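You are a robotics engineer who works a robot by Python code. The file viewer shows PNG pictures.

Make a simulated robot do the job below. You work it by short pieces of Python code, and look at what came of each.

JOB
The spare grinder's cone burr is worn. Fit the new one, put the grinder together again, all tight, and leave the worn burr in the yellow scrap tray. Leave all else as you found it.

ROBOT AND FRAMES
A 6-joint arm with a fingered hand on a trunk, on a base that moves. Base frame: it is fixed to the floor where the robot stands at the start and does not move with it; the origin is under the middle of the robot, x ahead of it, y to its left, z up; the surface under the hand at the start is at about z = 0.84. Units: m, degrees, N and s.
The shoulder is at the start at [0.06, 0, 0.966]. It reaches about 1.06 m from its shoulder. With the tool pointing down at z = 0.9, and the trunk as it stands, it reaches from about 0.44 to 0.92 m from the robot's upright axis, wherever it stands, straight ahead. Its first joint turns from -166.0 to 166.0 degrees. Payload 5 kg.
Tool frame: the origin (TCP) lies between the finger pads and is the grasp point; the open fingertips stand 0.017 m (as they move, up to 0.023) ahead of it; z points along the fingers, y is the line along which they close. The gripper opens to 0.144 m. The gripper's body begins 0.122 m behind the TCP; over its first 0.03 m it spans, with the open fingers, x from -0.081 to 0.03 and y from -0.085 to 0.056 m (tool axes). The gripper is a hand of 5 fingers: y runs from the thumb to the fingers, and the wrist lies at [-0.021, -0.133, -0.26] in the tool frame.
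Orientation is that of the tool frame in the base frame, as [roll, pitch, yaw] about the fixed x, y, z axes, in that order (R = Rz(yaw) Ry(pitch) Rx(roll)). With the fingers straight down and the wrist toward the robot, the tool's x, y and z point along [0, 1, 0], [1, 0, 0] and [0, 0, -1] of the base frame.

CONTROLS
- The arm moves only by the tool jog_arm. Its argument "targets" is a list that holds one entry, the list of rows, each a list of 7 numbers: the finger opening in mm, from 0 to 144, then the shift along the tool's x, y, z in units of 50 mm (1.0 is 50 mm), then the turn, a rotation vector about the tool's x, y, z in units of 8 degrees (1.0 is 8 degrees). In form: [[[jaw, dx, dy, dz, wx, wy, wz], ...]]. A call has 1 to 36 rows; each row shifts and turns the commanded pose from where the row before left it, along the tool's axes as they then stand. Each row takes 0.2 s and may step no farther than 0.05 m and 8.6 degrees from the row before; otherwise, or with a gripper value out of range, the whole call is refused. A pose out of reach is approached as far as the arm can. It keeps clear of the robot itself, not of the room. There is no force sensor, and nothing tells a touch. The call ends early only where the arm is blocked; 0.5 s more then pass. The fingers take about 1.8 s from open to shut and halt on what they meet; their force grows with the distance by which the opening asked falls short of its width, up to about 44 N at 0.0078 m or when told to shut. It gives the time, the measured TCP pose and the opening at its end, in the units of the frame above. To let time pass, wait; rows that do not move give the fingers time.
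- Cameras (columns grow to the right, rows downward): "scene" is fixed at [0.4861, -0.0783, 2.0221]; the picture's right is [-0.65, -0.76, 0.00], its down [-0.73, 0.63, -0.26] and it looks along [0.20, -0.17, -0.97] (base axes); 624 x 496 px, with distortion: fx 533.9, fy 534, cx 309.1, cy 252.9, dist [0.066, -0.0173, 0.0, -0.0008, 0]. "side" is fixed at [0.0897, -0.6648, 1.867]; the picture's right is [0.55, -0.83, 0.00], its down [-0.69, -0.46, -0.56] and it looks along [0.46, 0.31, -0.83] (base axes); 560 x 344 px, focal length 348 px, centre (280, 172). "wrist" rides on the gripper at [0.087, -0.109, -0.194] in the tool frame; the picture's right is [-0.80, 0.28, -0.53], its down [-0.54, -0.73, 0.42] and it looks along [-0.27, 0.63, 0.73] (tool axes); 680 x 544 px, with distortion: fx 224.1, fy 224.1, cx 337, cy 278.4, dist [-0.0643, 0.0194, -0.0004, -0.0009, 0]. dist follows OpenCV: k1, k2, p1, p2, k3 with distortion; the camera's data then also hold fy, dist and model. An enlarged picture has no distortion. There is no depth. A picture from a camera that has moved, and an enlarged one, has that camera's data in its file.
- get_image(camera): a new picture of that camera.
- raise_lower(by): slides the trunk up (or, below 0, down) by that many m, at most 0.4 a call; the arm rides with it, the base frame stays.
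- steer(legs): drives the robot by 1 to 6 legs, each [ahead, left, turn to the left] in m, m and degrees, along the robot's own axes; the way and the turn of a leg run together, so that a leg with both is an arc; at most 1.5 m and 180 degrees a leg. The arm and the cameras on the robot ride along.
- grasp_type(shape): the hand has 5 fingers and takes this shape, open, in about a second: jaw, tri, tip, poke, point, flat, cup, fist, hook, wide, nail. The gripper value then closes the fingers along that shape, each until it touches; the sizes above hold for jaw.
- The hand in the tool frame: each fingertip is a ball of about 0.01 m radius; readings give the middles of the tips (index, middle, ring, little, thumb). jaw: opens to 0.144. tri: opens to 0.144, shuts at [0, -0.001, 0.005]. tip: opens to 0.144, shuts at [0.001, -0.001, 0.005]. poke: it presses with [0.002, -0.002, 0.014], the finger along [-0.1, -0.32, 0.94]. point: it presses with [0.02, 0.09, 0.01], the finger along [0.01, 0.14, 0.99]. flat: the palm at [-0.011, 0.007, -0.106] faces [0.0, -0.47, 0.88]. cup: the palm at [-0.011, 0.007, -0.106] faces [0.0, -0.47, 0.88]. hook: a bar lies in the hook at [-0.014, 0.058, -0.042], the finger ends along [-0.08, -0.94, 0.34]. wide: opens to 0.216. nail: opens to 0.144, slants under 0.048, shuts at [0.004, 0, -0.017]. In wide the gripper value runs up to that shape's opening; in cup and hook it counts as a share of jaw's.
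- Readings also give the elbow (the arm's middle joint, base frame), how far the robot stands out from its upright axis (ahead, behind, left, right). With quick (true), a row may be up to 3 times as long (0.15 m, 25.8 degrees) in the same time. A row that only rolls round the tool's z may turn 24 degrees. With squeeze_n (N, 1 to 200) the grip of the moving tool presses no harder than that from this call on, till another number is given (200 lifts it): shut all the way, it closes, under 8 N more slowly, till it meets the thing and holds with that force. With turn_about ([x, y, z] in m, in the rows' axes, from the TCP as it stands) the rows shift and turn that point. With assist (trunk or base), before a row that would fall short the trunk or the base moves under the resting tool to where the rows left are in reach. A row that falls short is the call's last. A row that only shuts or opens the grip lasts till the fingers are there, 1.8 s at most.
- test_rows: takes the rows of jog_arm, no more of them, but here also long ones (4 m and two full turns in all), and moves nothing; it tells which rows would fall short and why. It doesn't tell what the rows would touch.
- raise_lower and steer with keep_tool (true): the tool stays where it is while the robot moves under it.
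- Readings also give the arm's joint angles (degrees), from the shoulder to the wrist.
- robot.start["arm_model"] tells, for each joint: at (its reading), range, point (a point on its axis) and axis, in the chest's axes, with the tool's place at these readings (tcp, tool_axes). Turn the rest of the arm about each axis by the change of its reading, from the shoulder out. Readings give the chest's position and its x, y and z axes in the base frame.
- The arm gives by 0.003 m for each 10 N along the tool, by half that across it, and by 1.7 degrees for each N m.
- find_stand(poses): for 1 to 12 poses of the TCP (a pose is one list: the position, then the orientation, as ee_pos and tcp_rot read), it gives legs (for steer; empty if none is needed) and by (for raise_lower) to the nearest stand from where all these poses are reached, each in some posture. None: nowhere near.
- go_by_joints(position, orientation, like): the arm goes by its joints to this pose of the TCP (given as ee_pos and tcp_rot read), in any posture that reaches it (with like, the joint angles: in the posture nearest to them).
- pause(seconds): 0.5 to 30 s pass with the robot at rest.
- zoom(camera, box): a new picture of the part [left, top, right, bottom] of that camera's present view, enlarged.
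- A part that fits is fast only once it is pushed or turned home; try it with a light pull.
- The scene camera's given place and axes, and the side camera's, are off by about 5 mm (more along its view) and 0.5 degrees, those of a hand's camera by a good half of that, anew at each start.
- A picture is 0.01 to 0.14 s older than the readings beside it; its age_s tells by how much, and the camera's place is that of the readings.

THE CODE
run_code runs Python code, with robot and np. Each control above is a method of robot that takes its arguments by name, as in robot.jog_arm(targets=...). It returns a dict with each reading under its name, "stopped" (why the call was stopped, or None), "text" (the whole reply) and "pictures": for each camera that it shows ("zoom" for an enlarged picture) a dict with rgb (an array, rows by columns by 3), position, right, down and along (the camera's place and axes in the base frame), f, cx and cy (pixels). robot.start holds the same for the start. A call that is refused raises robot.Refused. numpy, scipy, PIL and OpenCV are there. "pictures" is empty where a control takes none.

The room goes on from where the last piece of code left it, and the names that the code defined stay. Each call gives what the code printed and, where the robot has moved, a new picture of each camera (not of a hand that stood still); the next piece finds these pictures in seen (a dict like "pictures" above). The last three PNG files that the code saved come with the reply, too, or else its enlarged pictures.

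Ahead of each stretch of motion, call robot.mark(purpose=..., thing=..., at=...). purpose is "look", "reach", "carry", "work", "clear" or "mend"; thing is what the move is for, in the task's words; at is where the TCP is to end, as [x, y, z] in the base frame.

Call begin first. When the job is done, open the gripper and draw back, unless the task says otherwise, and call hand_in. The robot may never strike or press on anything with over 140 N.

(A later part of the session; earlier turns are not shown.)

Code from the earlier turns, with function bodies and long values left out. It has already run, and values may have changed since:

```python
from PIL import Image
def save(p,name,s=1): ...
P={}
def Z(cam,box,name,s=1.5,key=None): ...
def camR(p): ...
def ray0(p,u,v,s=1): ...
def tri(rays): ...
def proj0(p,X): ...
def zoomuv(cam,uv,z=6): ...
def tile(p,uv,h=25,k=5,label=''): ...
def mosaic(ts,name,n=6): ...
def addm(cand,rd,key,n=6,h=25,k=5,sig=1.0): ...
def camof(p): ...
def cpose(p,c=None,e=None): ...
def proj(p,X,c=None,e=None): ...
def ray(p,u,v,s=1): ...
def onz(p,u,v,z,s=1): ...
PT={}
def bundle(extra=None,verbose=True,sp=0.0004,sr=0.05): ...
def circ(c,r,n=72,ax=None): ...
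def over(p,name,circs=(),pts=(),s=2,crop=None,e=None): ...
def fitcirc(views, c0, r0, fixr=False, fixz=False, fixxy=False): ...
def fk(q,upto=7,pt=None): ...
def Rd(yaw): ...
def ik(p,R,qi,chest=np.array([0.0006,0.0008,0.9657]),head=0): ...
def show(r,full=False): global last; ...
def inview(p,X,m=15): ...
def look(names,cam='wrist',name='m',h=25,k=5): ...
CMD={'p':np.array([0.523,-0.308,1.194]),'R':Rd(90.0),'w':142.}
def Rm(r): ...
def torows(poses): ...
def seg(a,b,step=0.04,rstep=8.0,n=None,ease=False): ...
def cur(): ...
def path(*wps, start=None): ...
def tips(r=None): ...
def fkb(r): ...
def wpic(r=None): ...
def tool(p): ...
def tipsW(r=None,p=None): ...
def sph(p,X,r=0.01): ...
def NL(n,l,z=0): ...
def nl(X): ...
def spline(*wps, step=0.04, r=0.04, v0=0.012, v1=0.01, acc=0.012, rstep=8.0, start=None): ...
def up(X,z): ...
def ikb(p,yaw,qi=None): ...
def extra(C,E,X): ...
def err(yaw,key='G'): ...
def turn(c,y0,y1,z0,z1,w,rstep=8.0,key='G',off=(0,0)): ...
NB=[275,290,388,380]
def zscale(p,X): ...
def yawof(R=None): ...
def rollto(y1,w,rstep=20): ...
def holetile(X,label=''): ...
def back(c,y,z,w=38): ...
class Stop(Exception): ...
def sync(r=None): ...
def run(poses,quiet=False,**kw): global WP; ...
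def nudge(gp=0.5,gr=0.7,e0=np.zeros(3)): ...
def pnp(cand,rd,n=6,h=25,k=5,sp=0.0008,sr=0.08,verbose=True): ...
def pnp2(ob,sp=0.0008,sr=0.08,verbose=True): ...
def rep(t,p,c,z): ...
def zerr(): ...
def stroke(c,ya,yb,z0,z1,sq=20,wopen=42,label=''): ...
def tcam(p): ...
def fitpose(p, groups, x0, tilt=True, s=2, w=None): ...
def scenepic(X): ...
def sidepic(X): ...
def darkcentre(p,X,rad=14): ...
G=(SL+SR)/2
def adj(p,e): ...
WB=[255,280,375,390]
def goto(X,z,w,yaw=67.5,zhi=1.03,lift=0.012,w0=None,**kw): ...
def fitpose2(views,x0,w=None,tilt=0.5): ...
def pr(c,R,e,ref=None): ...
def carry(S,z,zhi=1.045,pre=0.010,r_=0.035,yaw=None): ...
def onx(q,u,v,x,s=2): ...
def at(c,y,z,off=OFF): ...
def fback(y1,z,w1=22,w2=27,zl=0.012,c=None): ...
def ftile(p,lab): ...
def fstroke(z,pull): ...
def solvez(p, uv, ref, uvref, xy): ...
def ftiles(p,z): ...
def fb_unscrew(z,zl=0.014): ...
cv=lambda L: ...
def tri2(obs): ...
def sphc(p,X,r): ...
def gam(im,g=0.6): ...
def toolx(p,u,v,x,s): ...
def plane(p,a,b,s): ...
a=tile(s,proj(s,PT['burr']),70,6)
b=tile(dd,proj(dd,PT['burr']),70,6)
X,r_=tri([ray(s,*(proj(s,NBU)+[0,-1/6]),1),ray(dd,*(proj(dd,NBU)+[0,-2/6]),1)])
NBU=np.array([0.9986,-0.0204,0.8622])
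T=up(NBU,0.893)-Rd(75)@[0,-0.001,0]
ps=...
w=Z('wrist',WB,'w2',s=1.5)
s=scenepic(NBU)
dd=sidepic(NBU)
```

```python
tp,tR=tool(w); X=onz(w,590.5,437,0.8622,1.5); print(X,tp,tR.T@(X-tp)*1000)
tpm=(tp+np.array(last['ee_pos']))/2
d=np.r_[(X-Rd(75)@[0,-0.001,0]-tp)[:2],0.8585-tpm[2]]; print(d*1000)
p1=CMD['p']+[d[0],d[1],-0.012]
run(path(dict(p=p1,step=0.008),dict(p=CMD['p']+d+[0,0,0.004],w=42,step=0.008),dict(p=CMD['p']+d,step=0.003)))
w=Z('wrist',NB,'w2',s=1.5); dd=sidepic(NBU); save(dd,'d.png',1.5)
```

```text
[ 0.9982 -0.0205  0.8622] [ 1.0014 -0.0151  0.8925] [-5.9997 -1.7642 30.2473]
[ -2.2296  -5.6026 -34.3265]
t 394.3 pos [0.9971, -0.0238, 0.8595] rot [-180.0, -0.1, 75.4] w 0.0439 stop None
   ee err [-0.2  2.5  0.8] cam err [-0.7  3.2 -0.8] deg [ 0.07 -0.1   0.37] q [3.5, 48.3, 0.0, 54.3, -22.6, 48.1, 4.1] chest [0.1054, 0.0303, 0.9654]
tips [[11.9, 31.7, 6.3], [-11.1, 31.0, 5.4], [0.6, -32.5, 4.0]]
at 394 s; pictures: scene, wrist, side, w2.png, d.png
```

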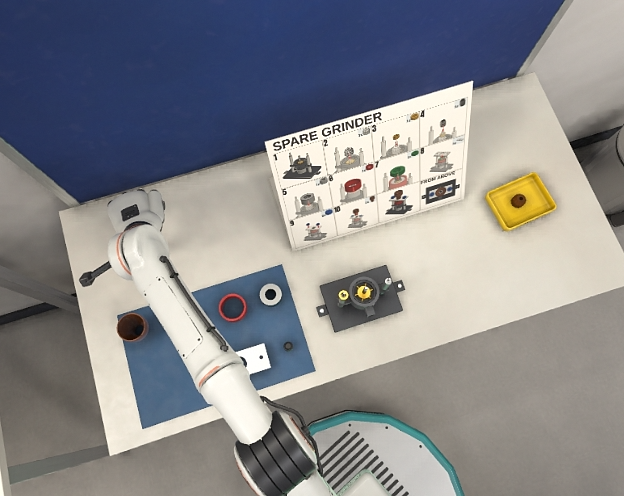

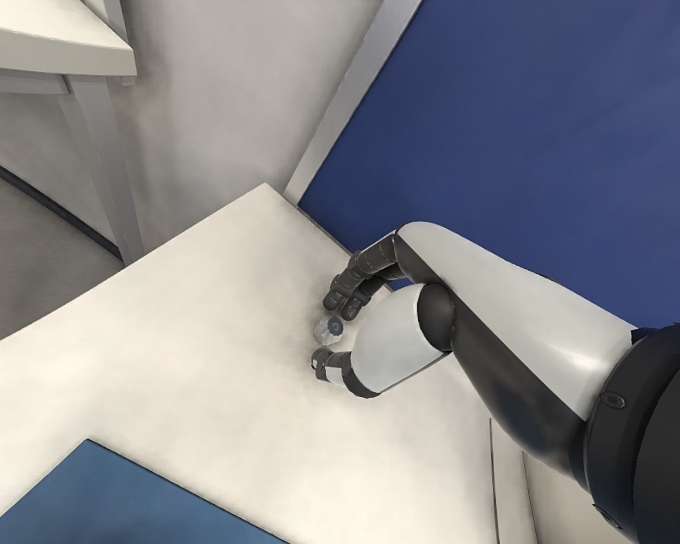

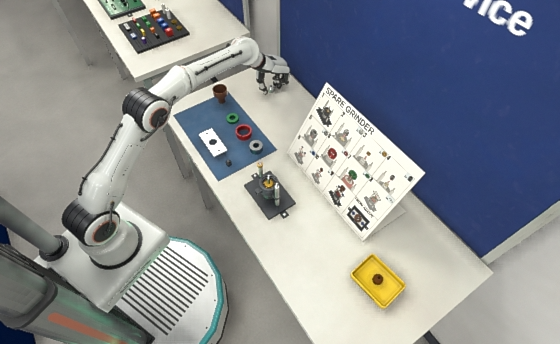

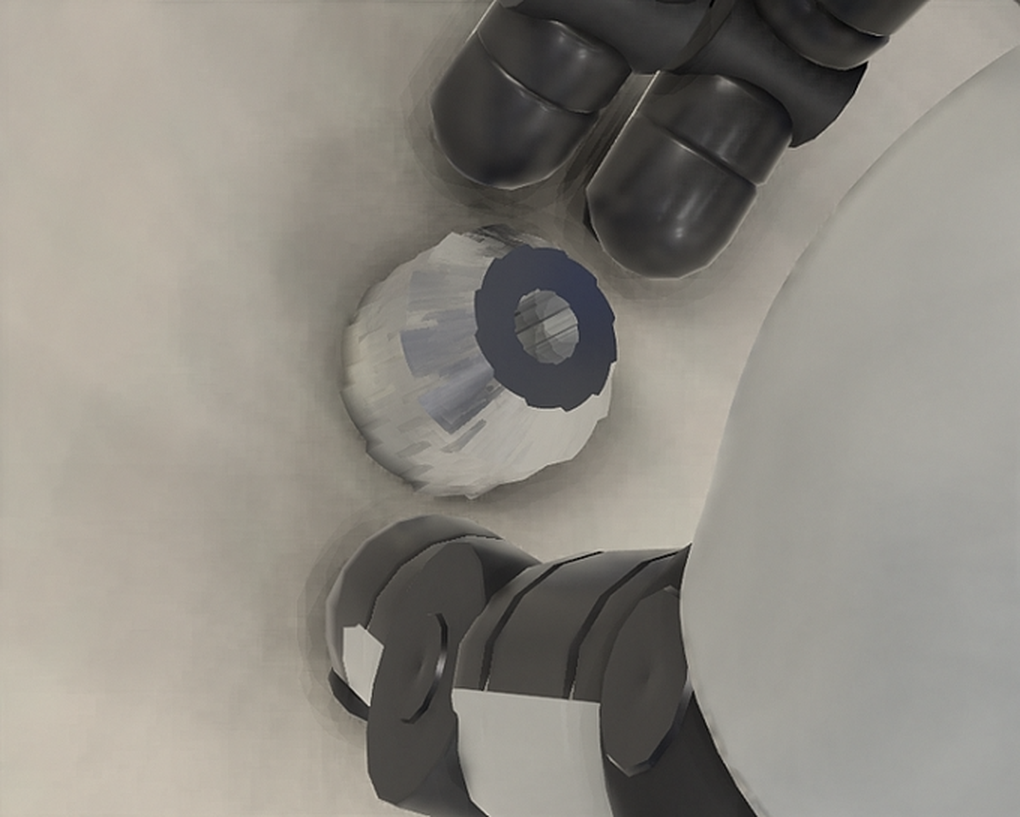

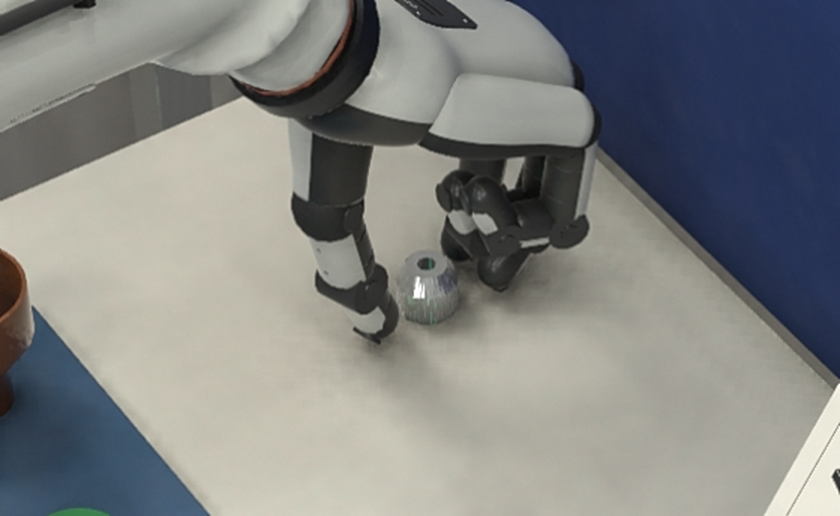

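```python
tp,tR=tool(w); tpm=(tp+np.array(last['ee_pos']))/2
q=tcam(w); Xt=onz(q,546.5,326,0.8622-tpm[2],1.5); print('burr top in tool (x,-y,up)',Xt*1000,tpm)
dt=np.array([Xt[0],-Xt[1]+0.0008,0]); d=CMD['R']@dt*0.8+[0,0,0.8577-tpm[2]]; print(d*1000)
run(path(dict(p=CMD['p']+d,n=2),dict(w=0,n=1)),squeeze_n=12)
w=Z('wrist',NB,'w2',s=1.5); dd=sidepic(NBU); save(dd,'d.png',1.5)
```

```text
burr top in tool (x,-y,up) [ 2.8455 -0.8023  3.5005] [ 0.9969 -0.0234  0.8587]
[ 1.8273  1.867  -0.9995]
t 396.5 pos [0.9987, -0.0217, 0.859] rot [-180.0, -0.1, 75.4] w 0.0211 stop None
   ee err [-0.5  2.7  1.3] cam err [-0.5  4.5 -0.2] deg [ 0.07 -0.02  0.43] q [3.2, 48.6, 0.0, 53.9, -22.9, 48.3, 4.4] chest [0.1053, 0.0304, 0.9655]
tips [[12.0, 16.8, 5.8], [-12.9, 19.3, 4.6], [0.6, -26.0, 4.5]]
at 396 s; pictures: scene, wrist, side, w2.png, d.png
```

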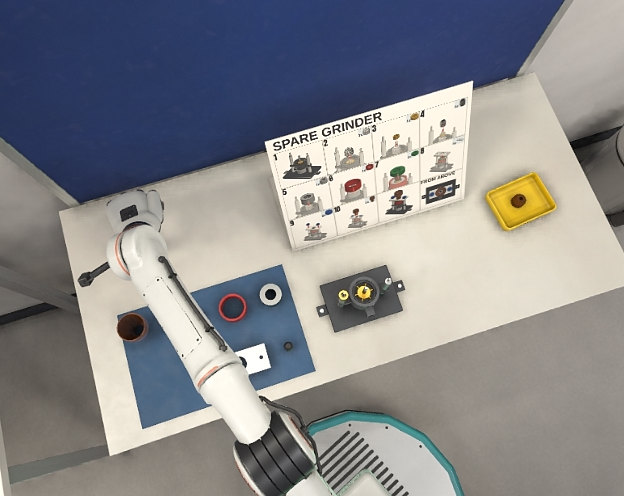

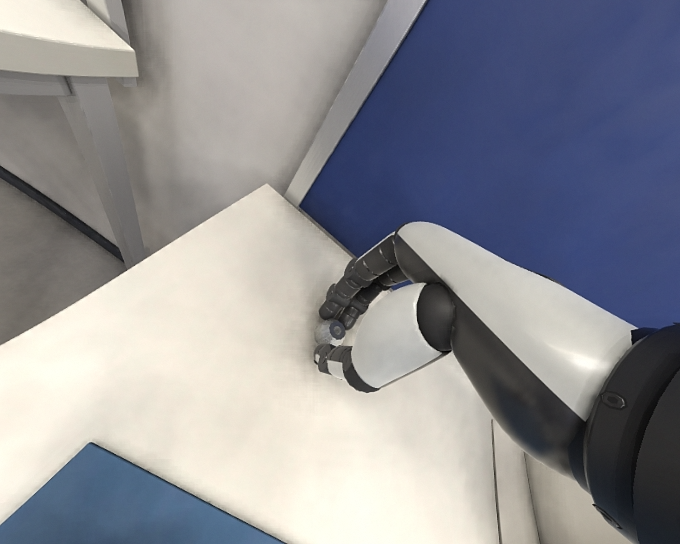

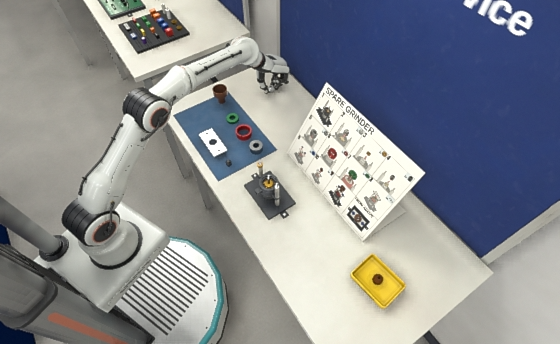

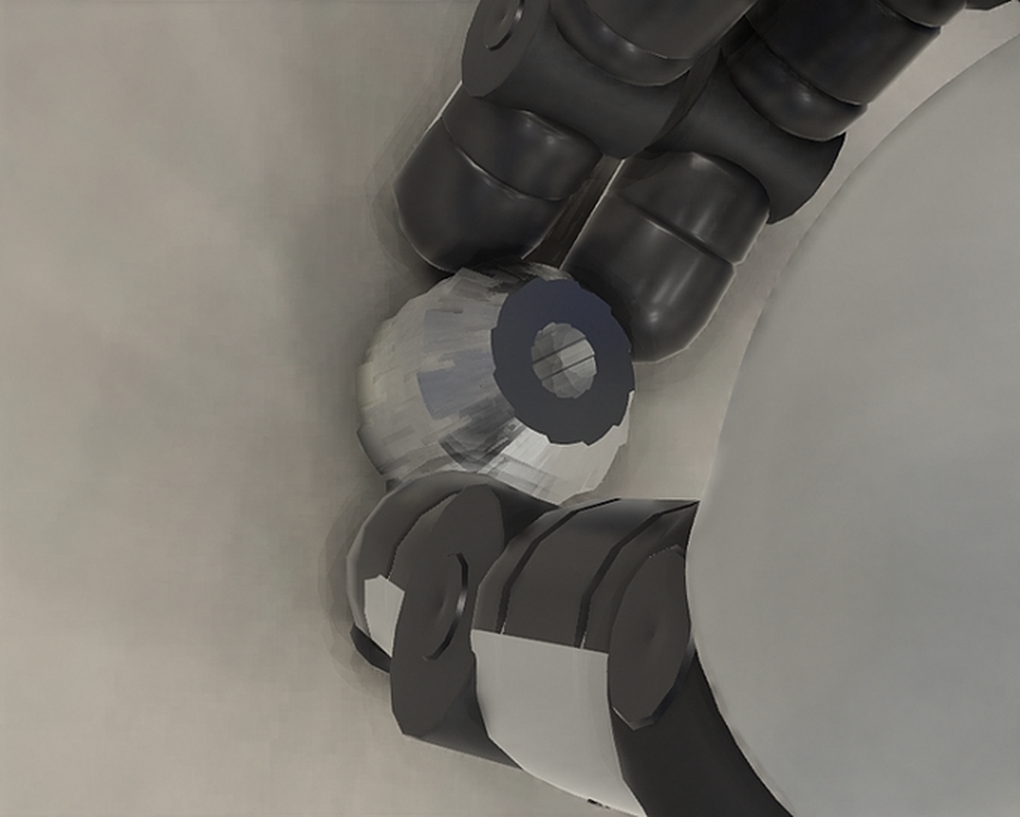

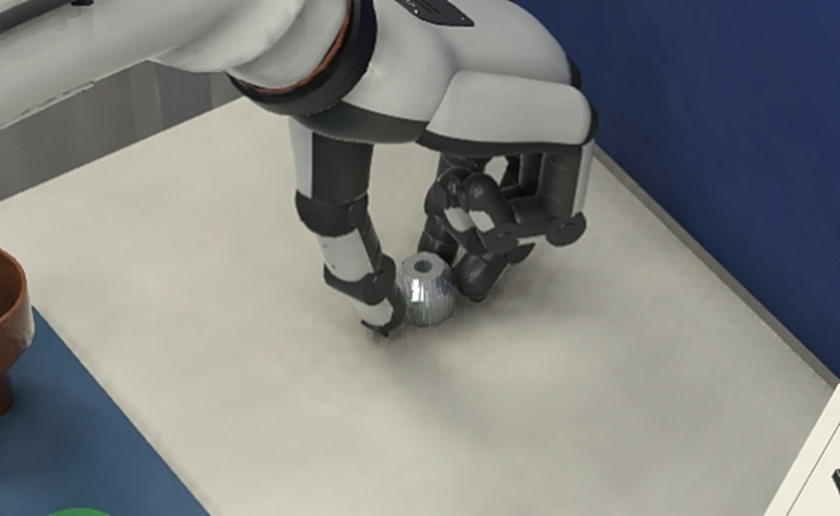

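```python
P['nb0']=w
robot.mark(purpose='carry',thing='new cone burr',at=[0.9987,-0.021,0.877])
run(path(dict(p=CMD['p']+[0,0,0.006],step=0.003),dict(p=CMD['p']+[0,0,0.019],step=0.0065)))
w=Z('wrist',NB,'w2',s=1.5); dd=sidepic(NBU); save(dd,'d.png',1.5)
```

```text
t 397.9 pos [0.9982, -0.0204, 0.8772] rot [-180.0, -0.1, 75.4] w 0.0192 stop None
   ee err [-1.   4.   0.5] cam err [1.  3.6 0.1] deg [ 0.07 -0.08  0.41] q [3.2, 48.2, 0.0, 52.0, -23.2, 50.9, 3.0] chest [0.1055, 0.0304, 0.9654]
tips [[12.9, 16.1, 6.2], [-12.2, 18.3, 5.2], [-1.4, -24.4, 4.1]]
at 398 s; pictures: scene, wrist, side, w2.png, d.png
```

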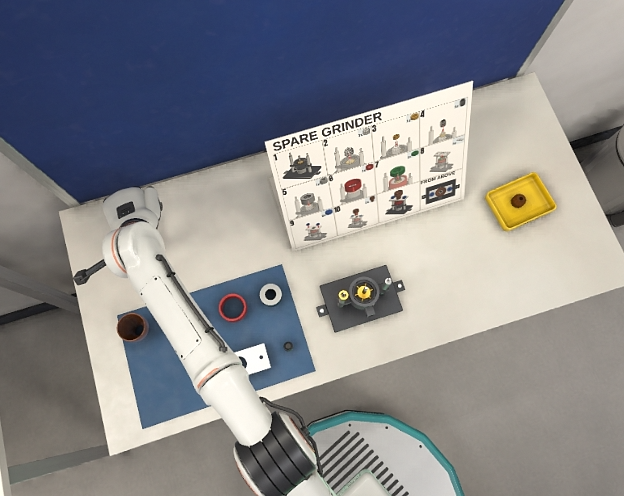

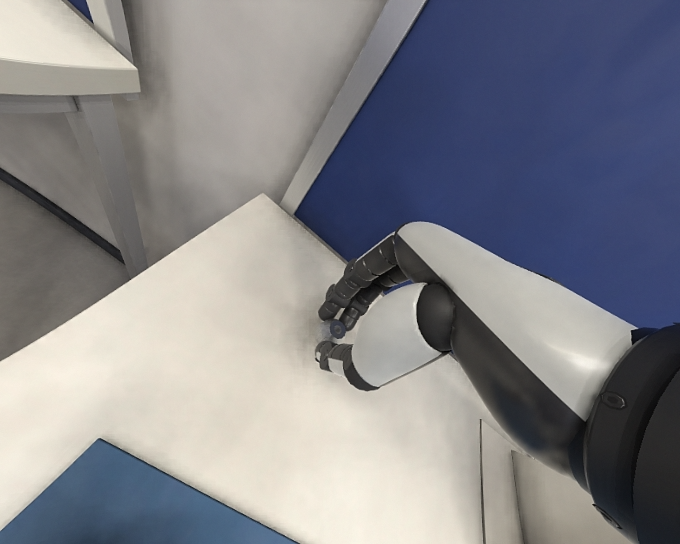

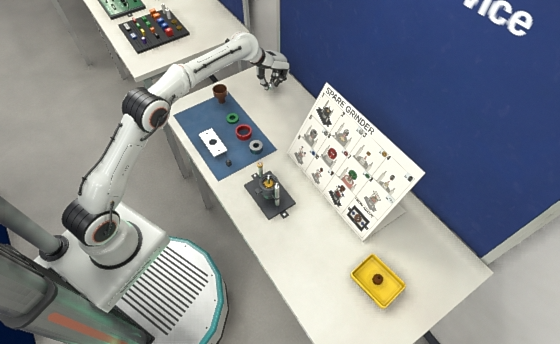

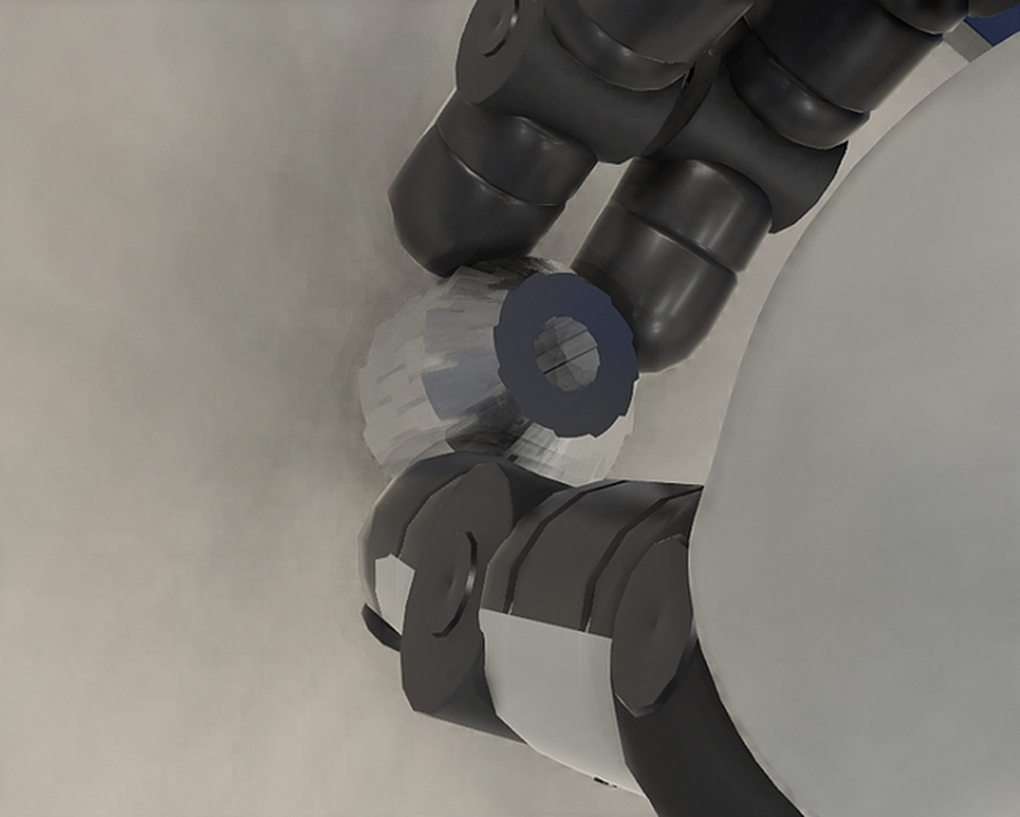

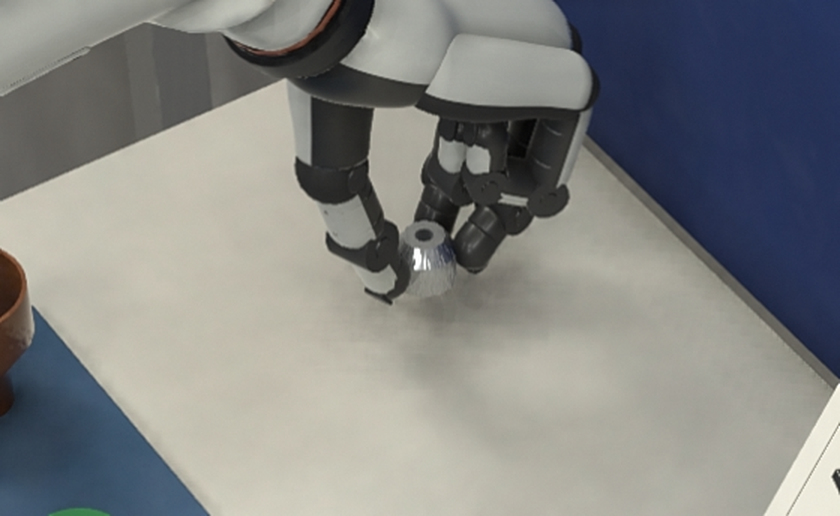

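```python
robot.mark(purpose='carry',thing='new cone burr',at=[0.573,-0.3035,0.985])
T=up(G,0.9855)-Rd(67.5)@[0.0003,-0.0018,0]-[0.001,0,0]
ps=spline((up(CMD['p'],0.965),),([0.80,-0.08,1.02],72),(up(T,1.04),67.1),(up(T,0.997),67.1),r=0.06,step=0.04)
ps+=path(dict(p=T,step=0.006),start=ps[-1])
run(ps)
w=Z('wrist',NB,'w2',s=1.5); dd=Z('side',[240,145,300,190],'d1',s=2)
cand=look(['studL','boltL','mBR','mFR','bFL','bFR'],h=35,k=4)
```

```text
t 402.8 pos [0.5741, -0.3037, 0.9872] rot [-179.9, -0.2, 67.6] w 0.0189 stop None
   ee err [1.6 0.2 1.7] cam err [ 2.5 -1.8  1.6] deg [ 0.11 -0.    0.6 ] q [47.5, -5.1, 0.0, 110.8, 9.5, 49.3, -50.3] chest [0.1032, 0.029, 0.9661]
tips [[12.9, 16.1, 6.2], [-12.2, 18.3, 5.2], [-1.4, -24.4, 4.1]]
at 403 s; pictures: scene, wrist, side, w2.png, d1.png, m.png
```

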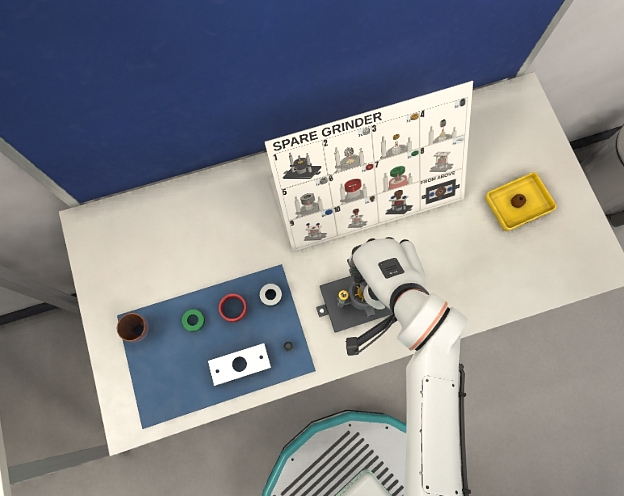

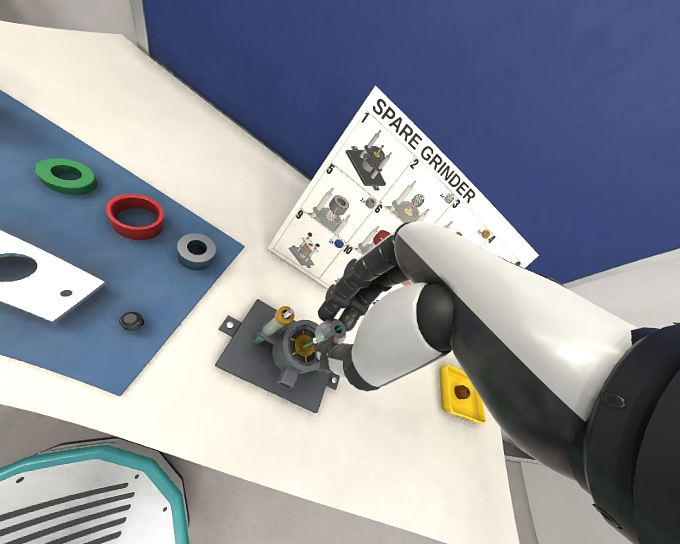

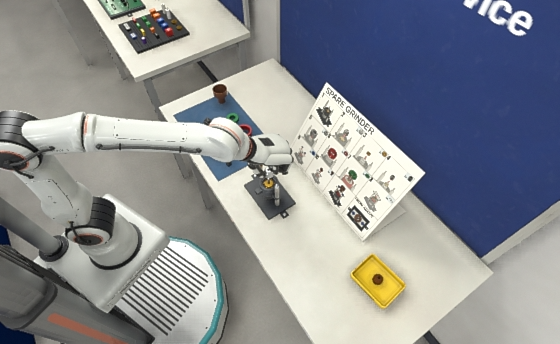

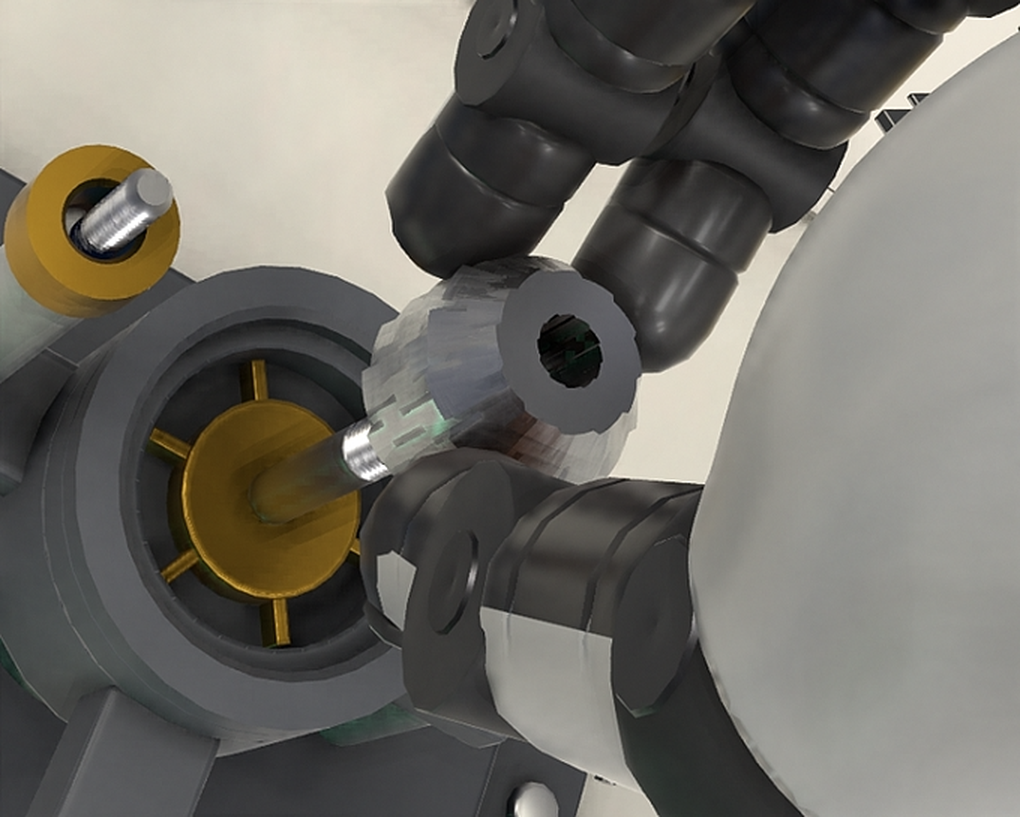

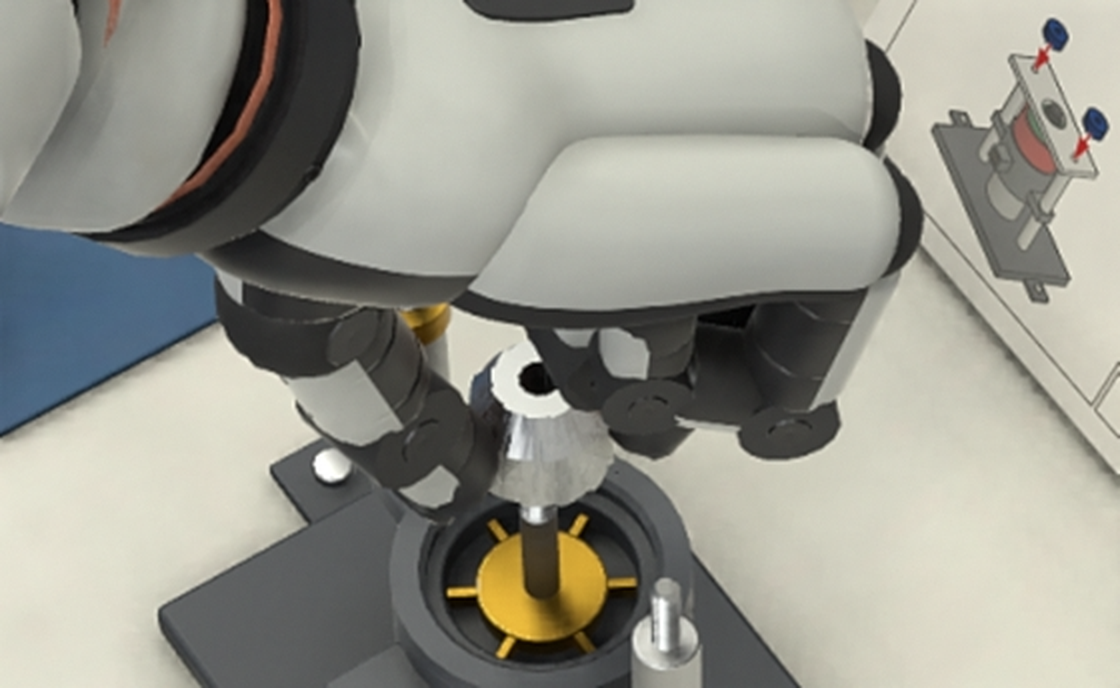

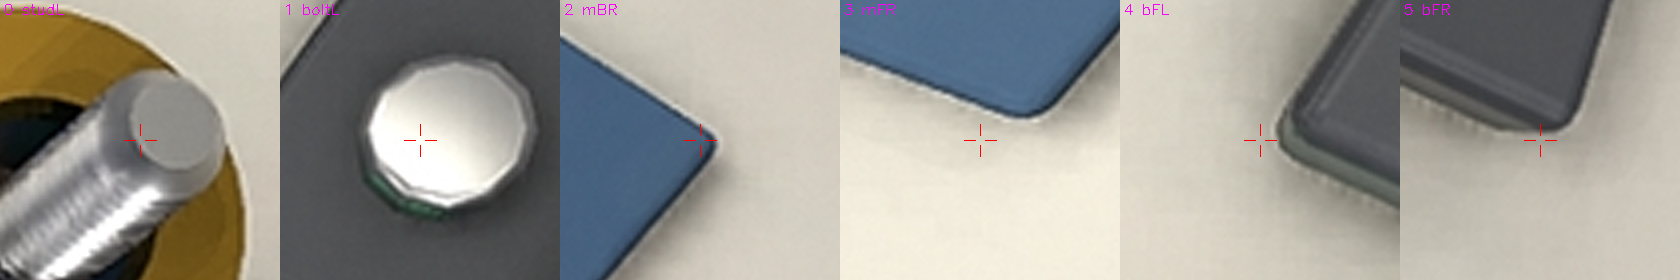

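```python
e,tp,tR=pnp(cand,[(173,125),(452,130),(718,146),(1029,122),(1296,124),(1569,131)],h=35,k=4)
pa=adj(w,e)
X,res=tri2([(pa,np.array([(570+.5)/1.5-.5,(350.5+.5)/1.5-.5])),(dd,np.array([(537+.5)/2-.5,(378+.5)/2-.5]))]); print(X,res,tR.T@(X-tp)*1000,(X-up(G,X[2]))*1000)
cs=[(X,0.0095),(X,0.0043),(X-[0,0,0.0085],0.0148),(X-[0,0,0.024],0.0148),(up(G,0.9137),0.004),(up(G,0.945),0.004)]
over(pa,'o',circs=cs,s=4,crop=[450,550,1850,1700]); over(dd,'o2',circs=cs,s=7,crop=[1450,1100,2350,2350])
```

```text
pnp res 2.65 e [-0.89  0.85 -0.41] [ 0.11 -0.05  0.01] tool [ 0.5742 -0.3044  0.9865] err [ 1.75 -0.52  0.95] [ 0.23 -0.05  0.61]
[ 0.5729 -0.3041  0.9917] [array([-0.08,  0.24]), array([ 1.31, -1.57])] [-0.1447 -1.3755 -5.236 ] [ 0.9691 -1.1236  0.    ]
at 403 s; pictures: o.png, o2.png
```

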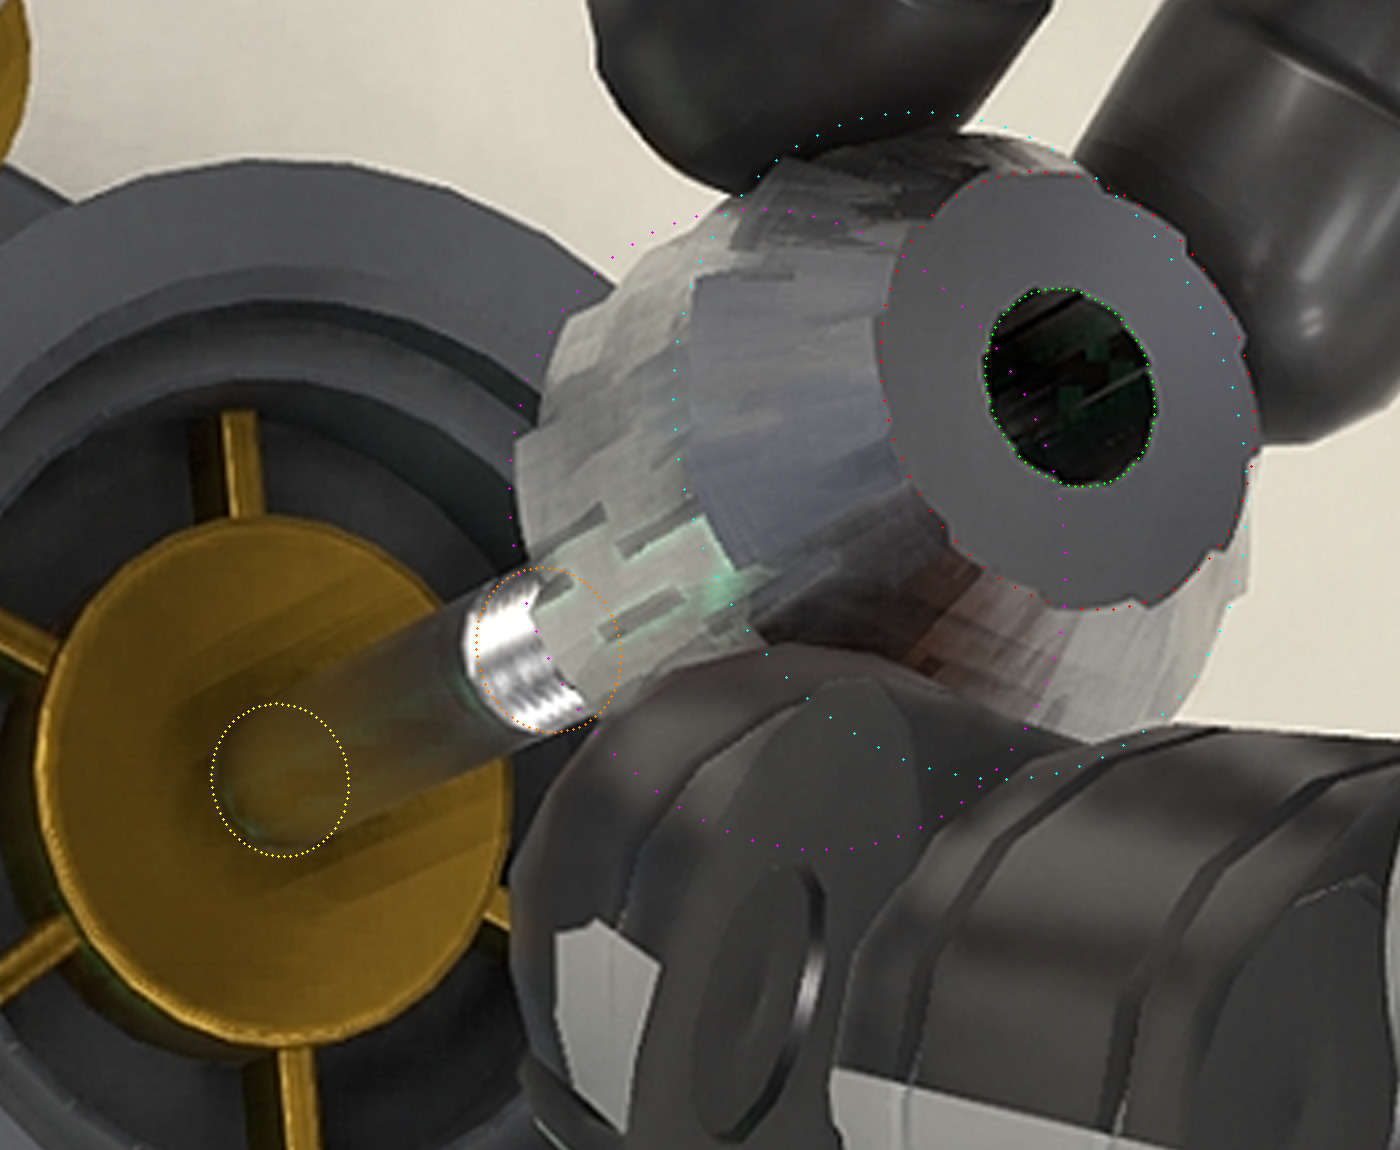

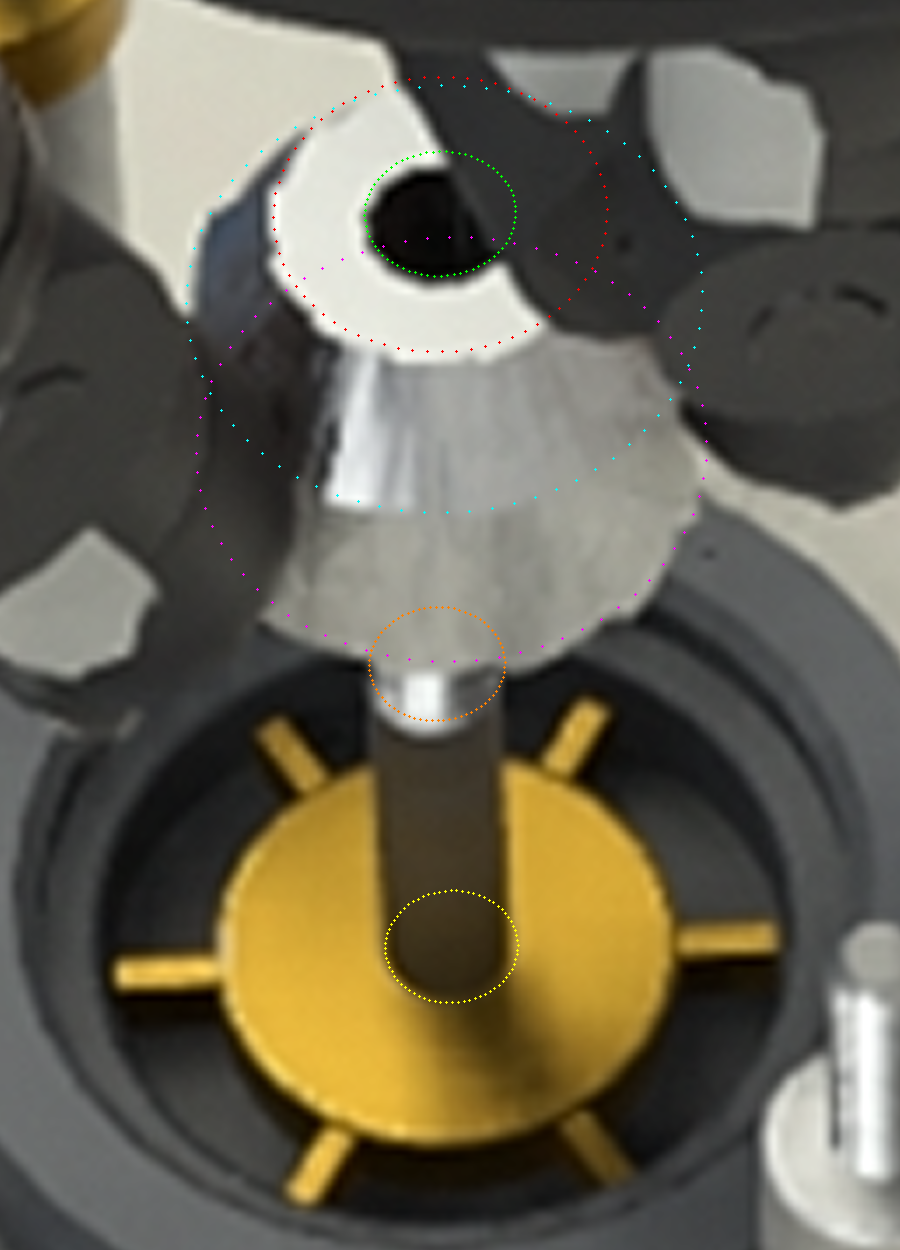

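```python
run(path(dict(p=CMD['p']+[-0.0008,0.001,-0.008],step=0.003)))
w=Z('wrist',NB,'w2',s=1.5); dd=Z('side',[240,145,300,190],'d1',s=2)
cand=look(['studL','boltL','mBR','mFR','bFL','bFR'],h=35,k=4)
```

```text
t 403.7 pos [0.5745, -0.3023, 0.9788] rot [-179.9, -0.2, 67.7] w 0.0196 stop None
   ee err [2.8 0.6 1.3] cam err [1.2 0.5 0.4] deg [ 0.16 -0.06  0.63] q [47.4, -5.1, 0.0, 112.1, 10.4, 47.9, -50.5] chest [0.1032, 0.0289, 0.966]
tips [[11.8, 16.2, 5.3], [-12.2, 18.3, 5.2], [-1.4, -24.4, 4.1]]
at 404 s; pictures: scene, wrist, side, w2.png, d1.png, m.png
```

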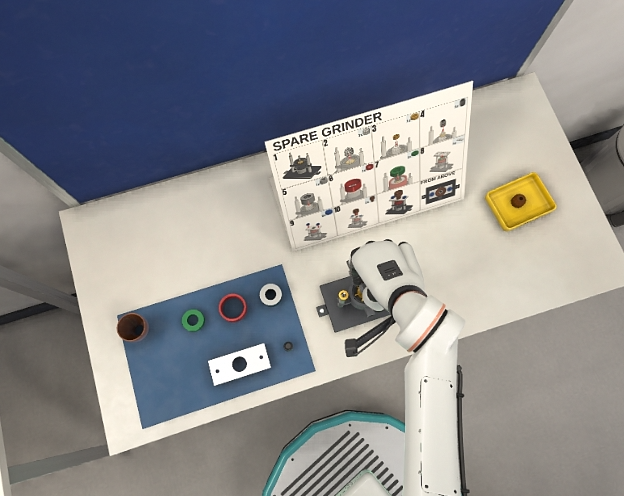

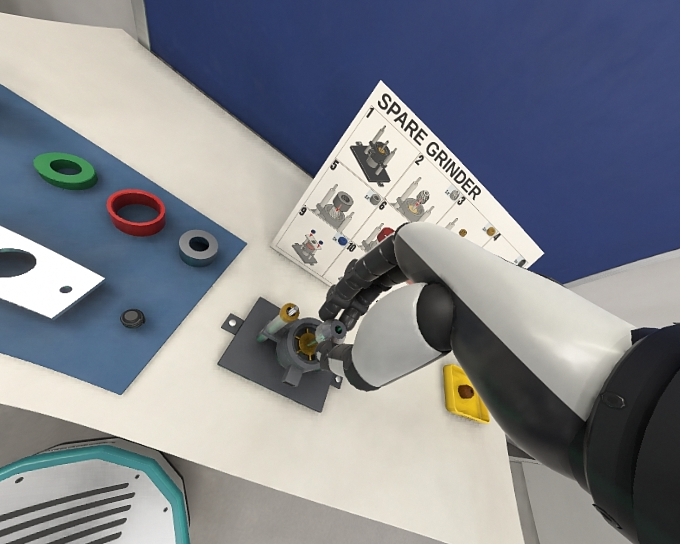

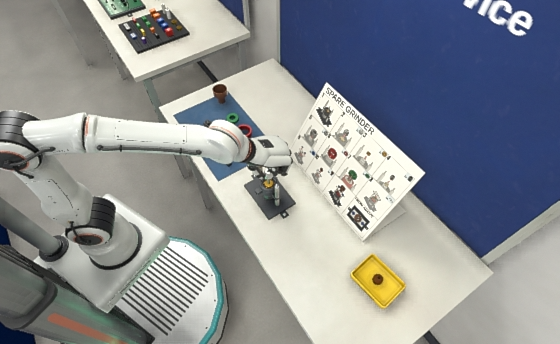

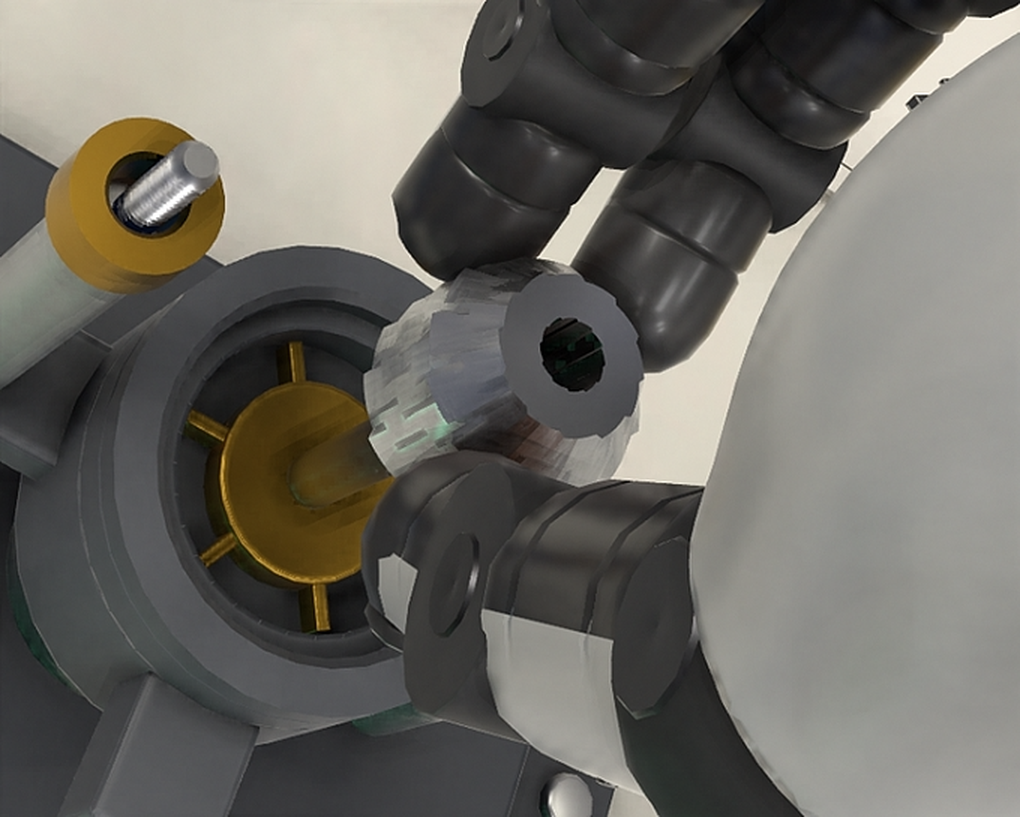

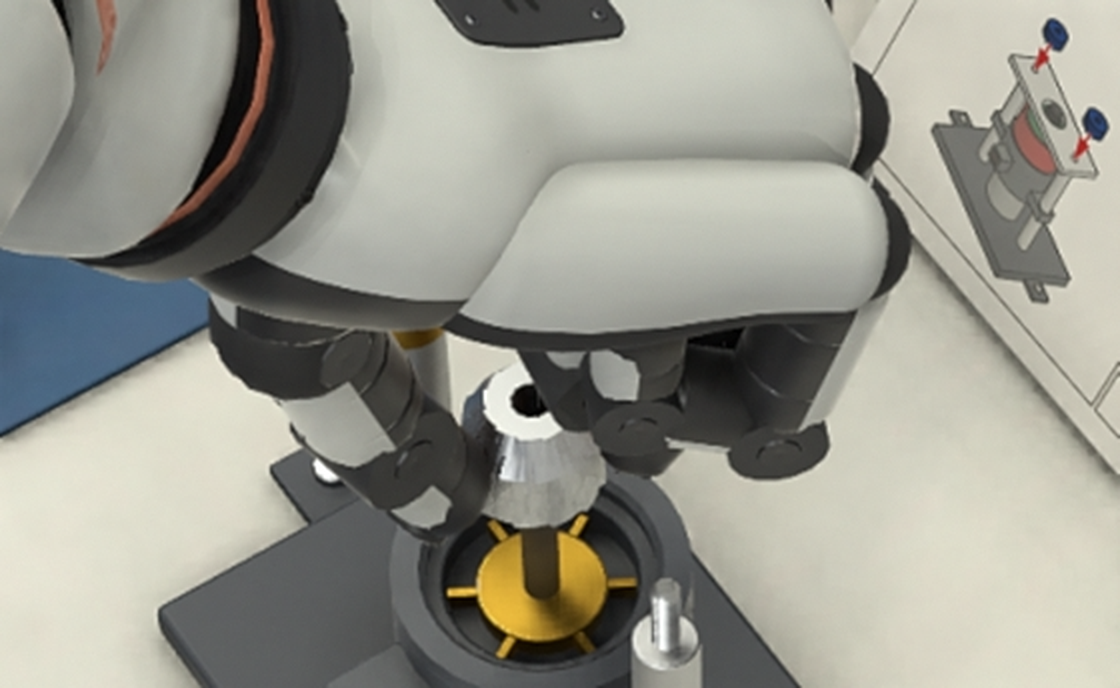

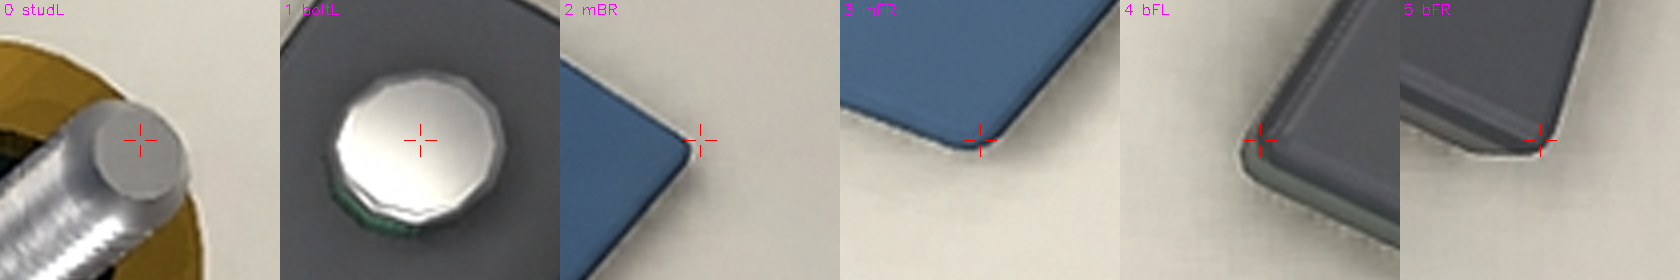

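```python
e,tp,tR=pnp(cand,[(138,152),(418,145),(692,153),(972,152),(1260,154),(1535,153)],h=35,k=4)
pa=adj(w,e); u=lambda a,s_:(np.array(a)+.5)/s_-.5
X,res=tri2([(pa,u((573,354),1.5)),(dd,u((529.5,400),2))]); print(X,res,tR.T@(X-tp)*1000,(X-up(G,X[2]))*1000)
cs=[(X,0.0095),(X,0.0043),(X-[0,0,0.0085],0.0148),(X-[0,0,0.024],0.0148),(up(G,0.9137),0.004),(up(G,0.9137),0.0142)]
over(pa,'o',circs=cs,s=3,crop=[340,400,1400,1300]); over(dd,'o2',circs=cs,s=6,crop=[1250,1000,2000,2000])
```

```text
pnp res 1.79 e [0.13 0.14 0.19] [-0.04 -0.07  0.03] tool [ 0.5734 -0.3024  0.9783] err [1.67 0.56 0.79] [ 0.12 -0.13  0.66]
[ 0.5717 -0.3024  0.9834] [array([-0.04,  0.1 ]), array([ 0.59, -0.72])] [-0.6865 -1.4859 -5.1456] [-0.2245  0.509   0.    ]
at 404 s; pictures: o.png, o2.png
```

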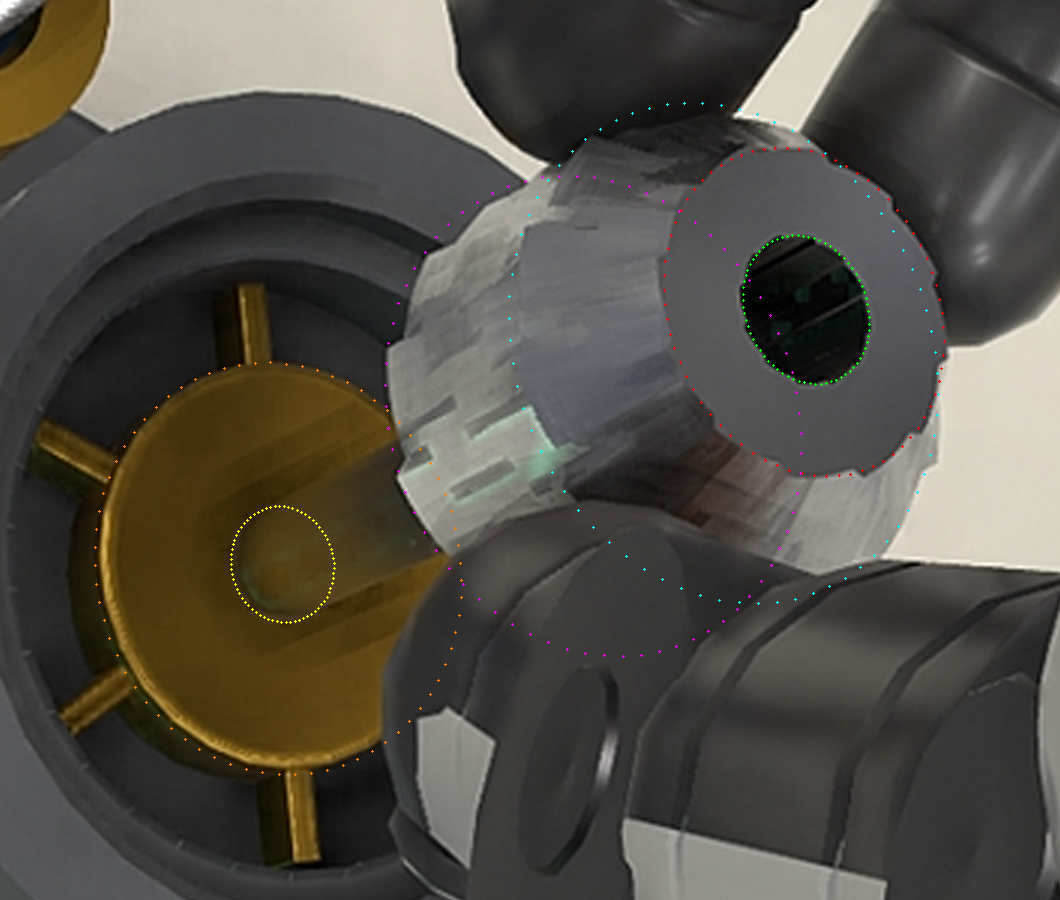

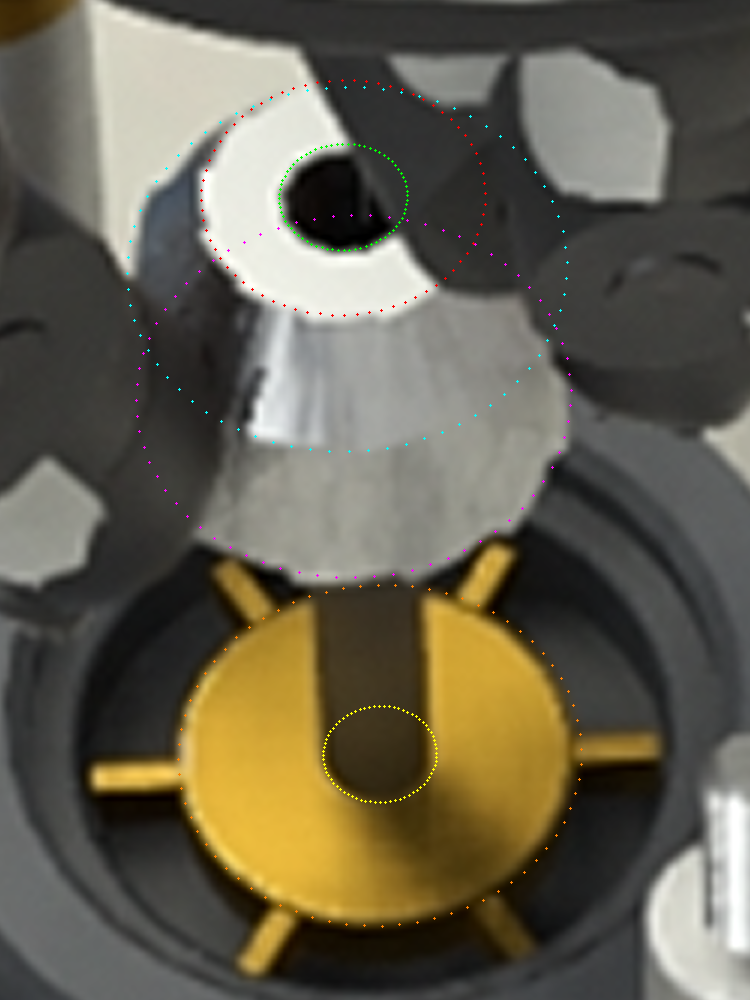

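```python
robot.mark(purpose='carry',thing='new cone burr',at=[0.5734,-0.3027,0.942])
run(path(dict(p=CMD['p']+[0.0001,-0.0003,-0.004],step=0.002),dict(p=CMD['p']+[0.0001,-0.0003,-0.012],step=0.003)))
w=Z('wrist',NB,'w2',s=1.5); dd=Z('side',[240,145,300,190],'d1',s=2)
```

```text
t 405.2 pos [0.5738, -0.3019, 0.967] rot [-179.9, -0.2, 67.7] w 0.0196 stop None
   ee err [2.  1.3 1.5] cam err [1.4 1.4 0.7] deg [ 0.2  -0.08  0.56] q [47.4, -4.7, 0.0, 113.3, 11.7, 46.1, -51.0] chest [0.1032, 0.0289, 0.966]
tips [[11.8, 16.2, 5.3], [-12.2, 18.3, 5.2], [-1.4, -24.4, 4.1]]
at 405 s; pictures: scene, wrist, side, w2.png, d1.png
```

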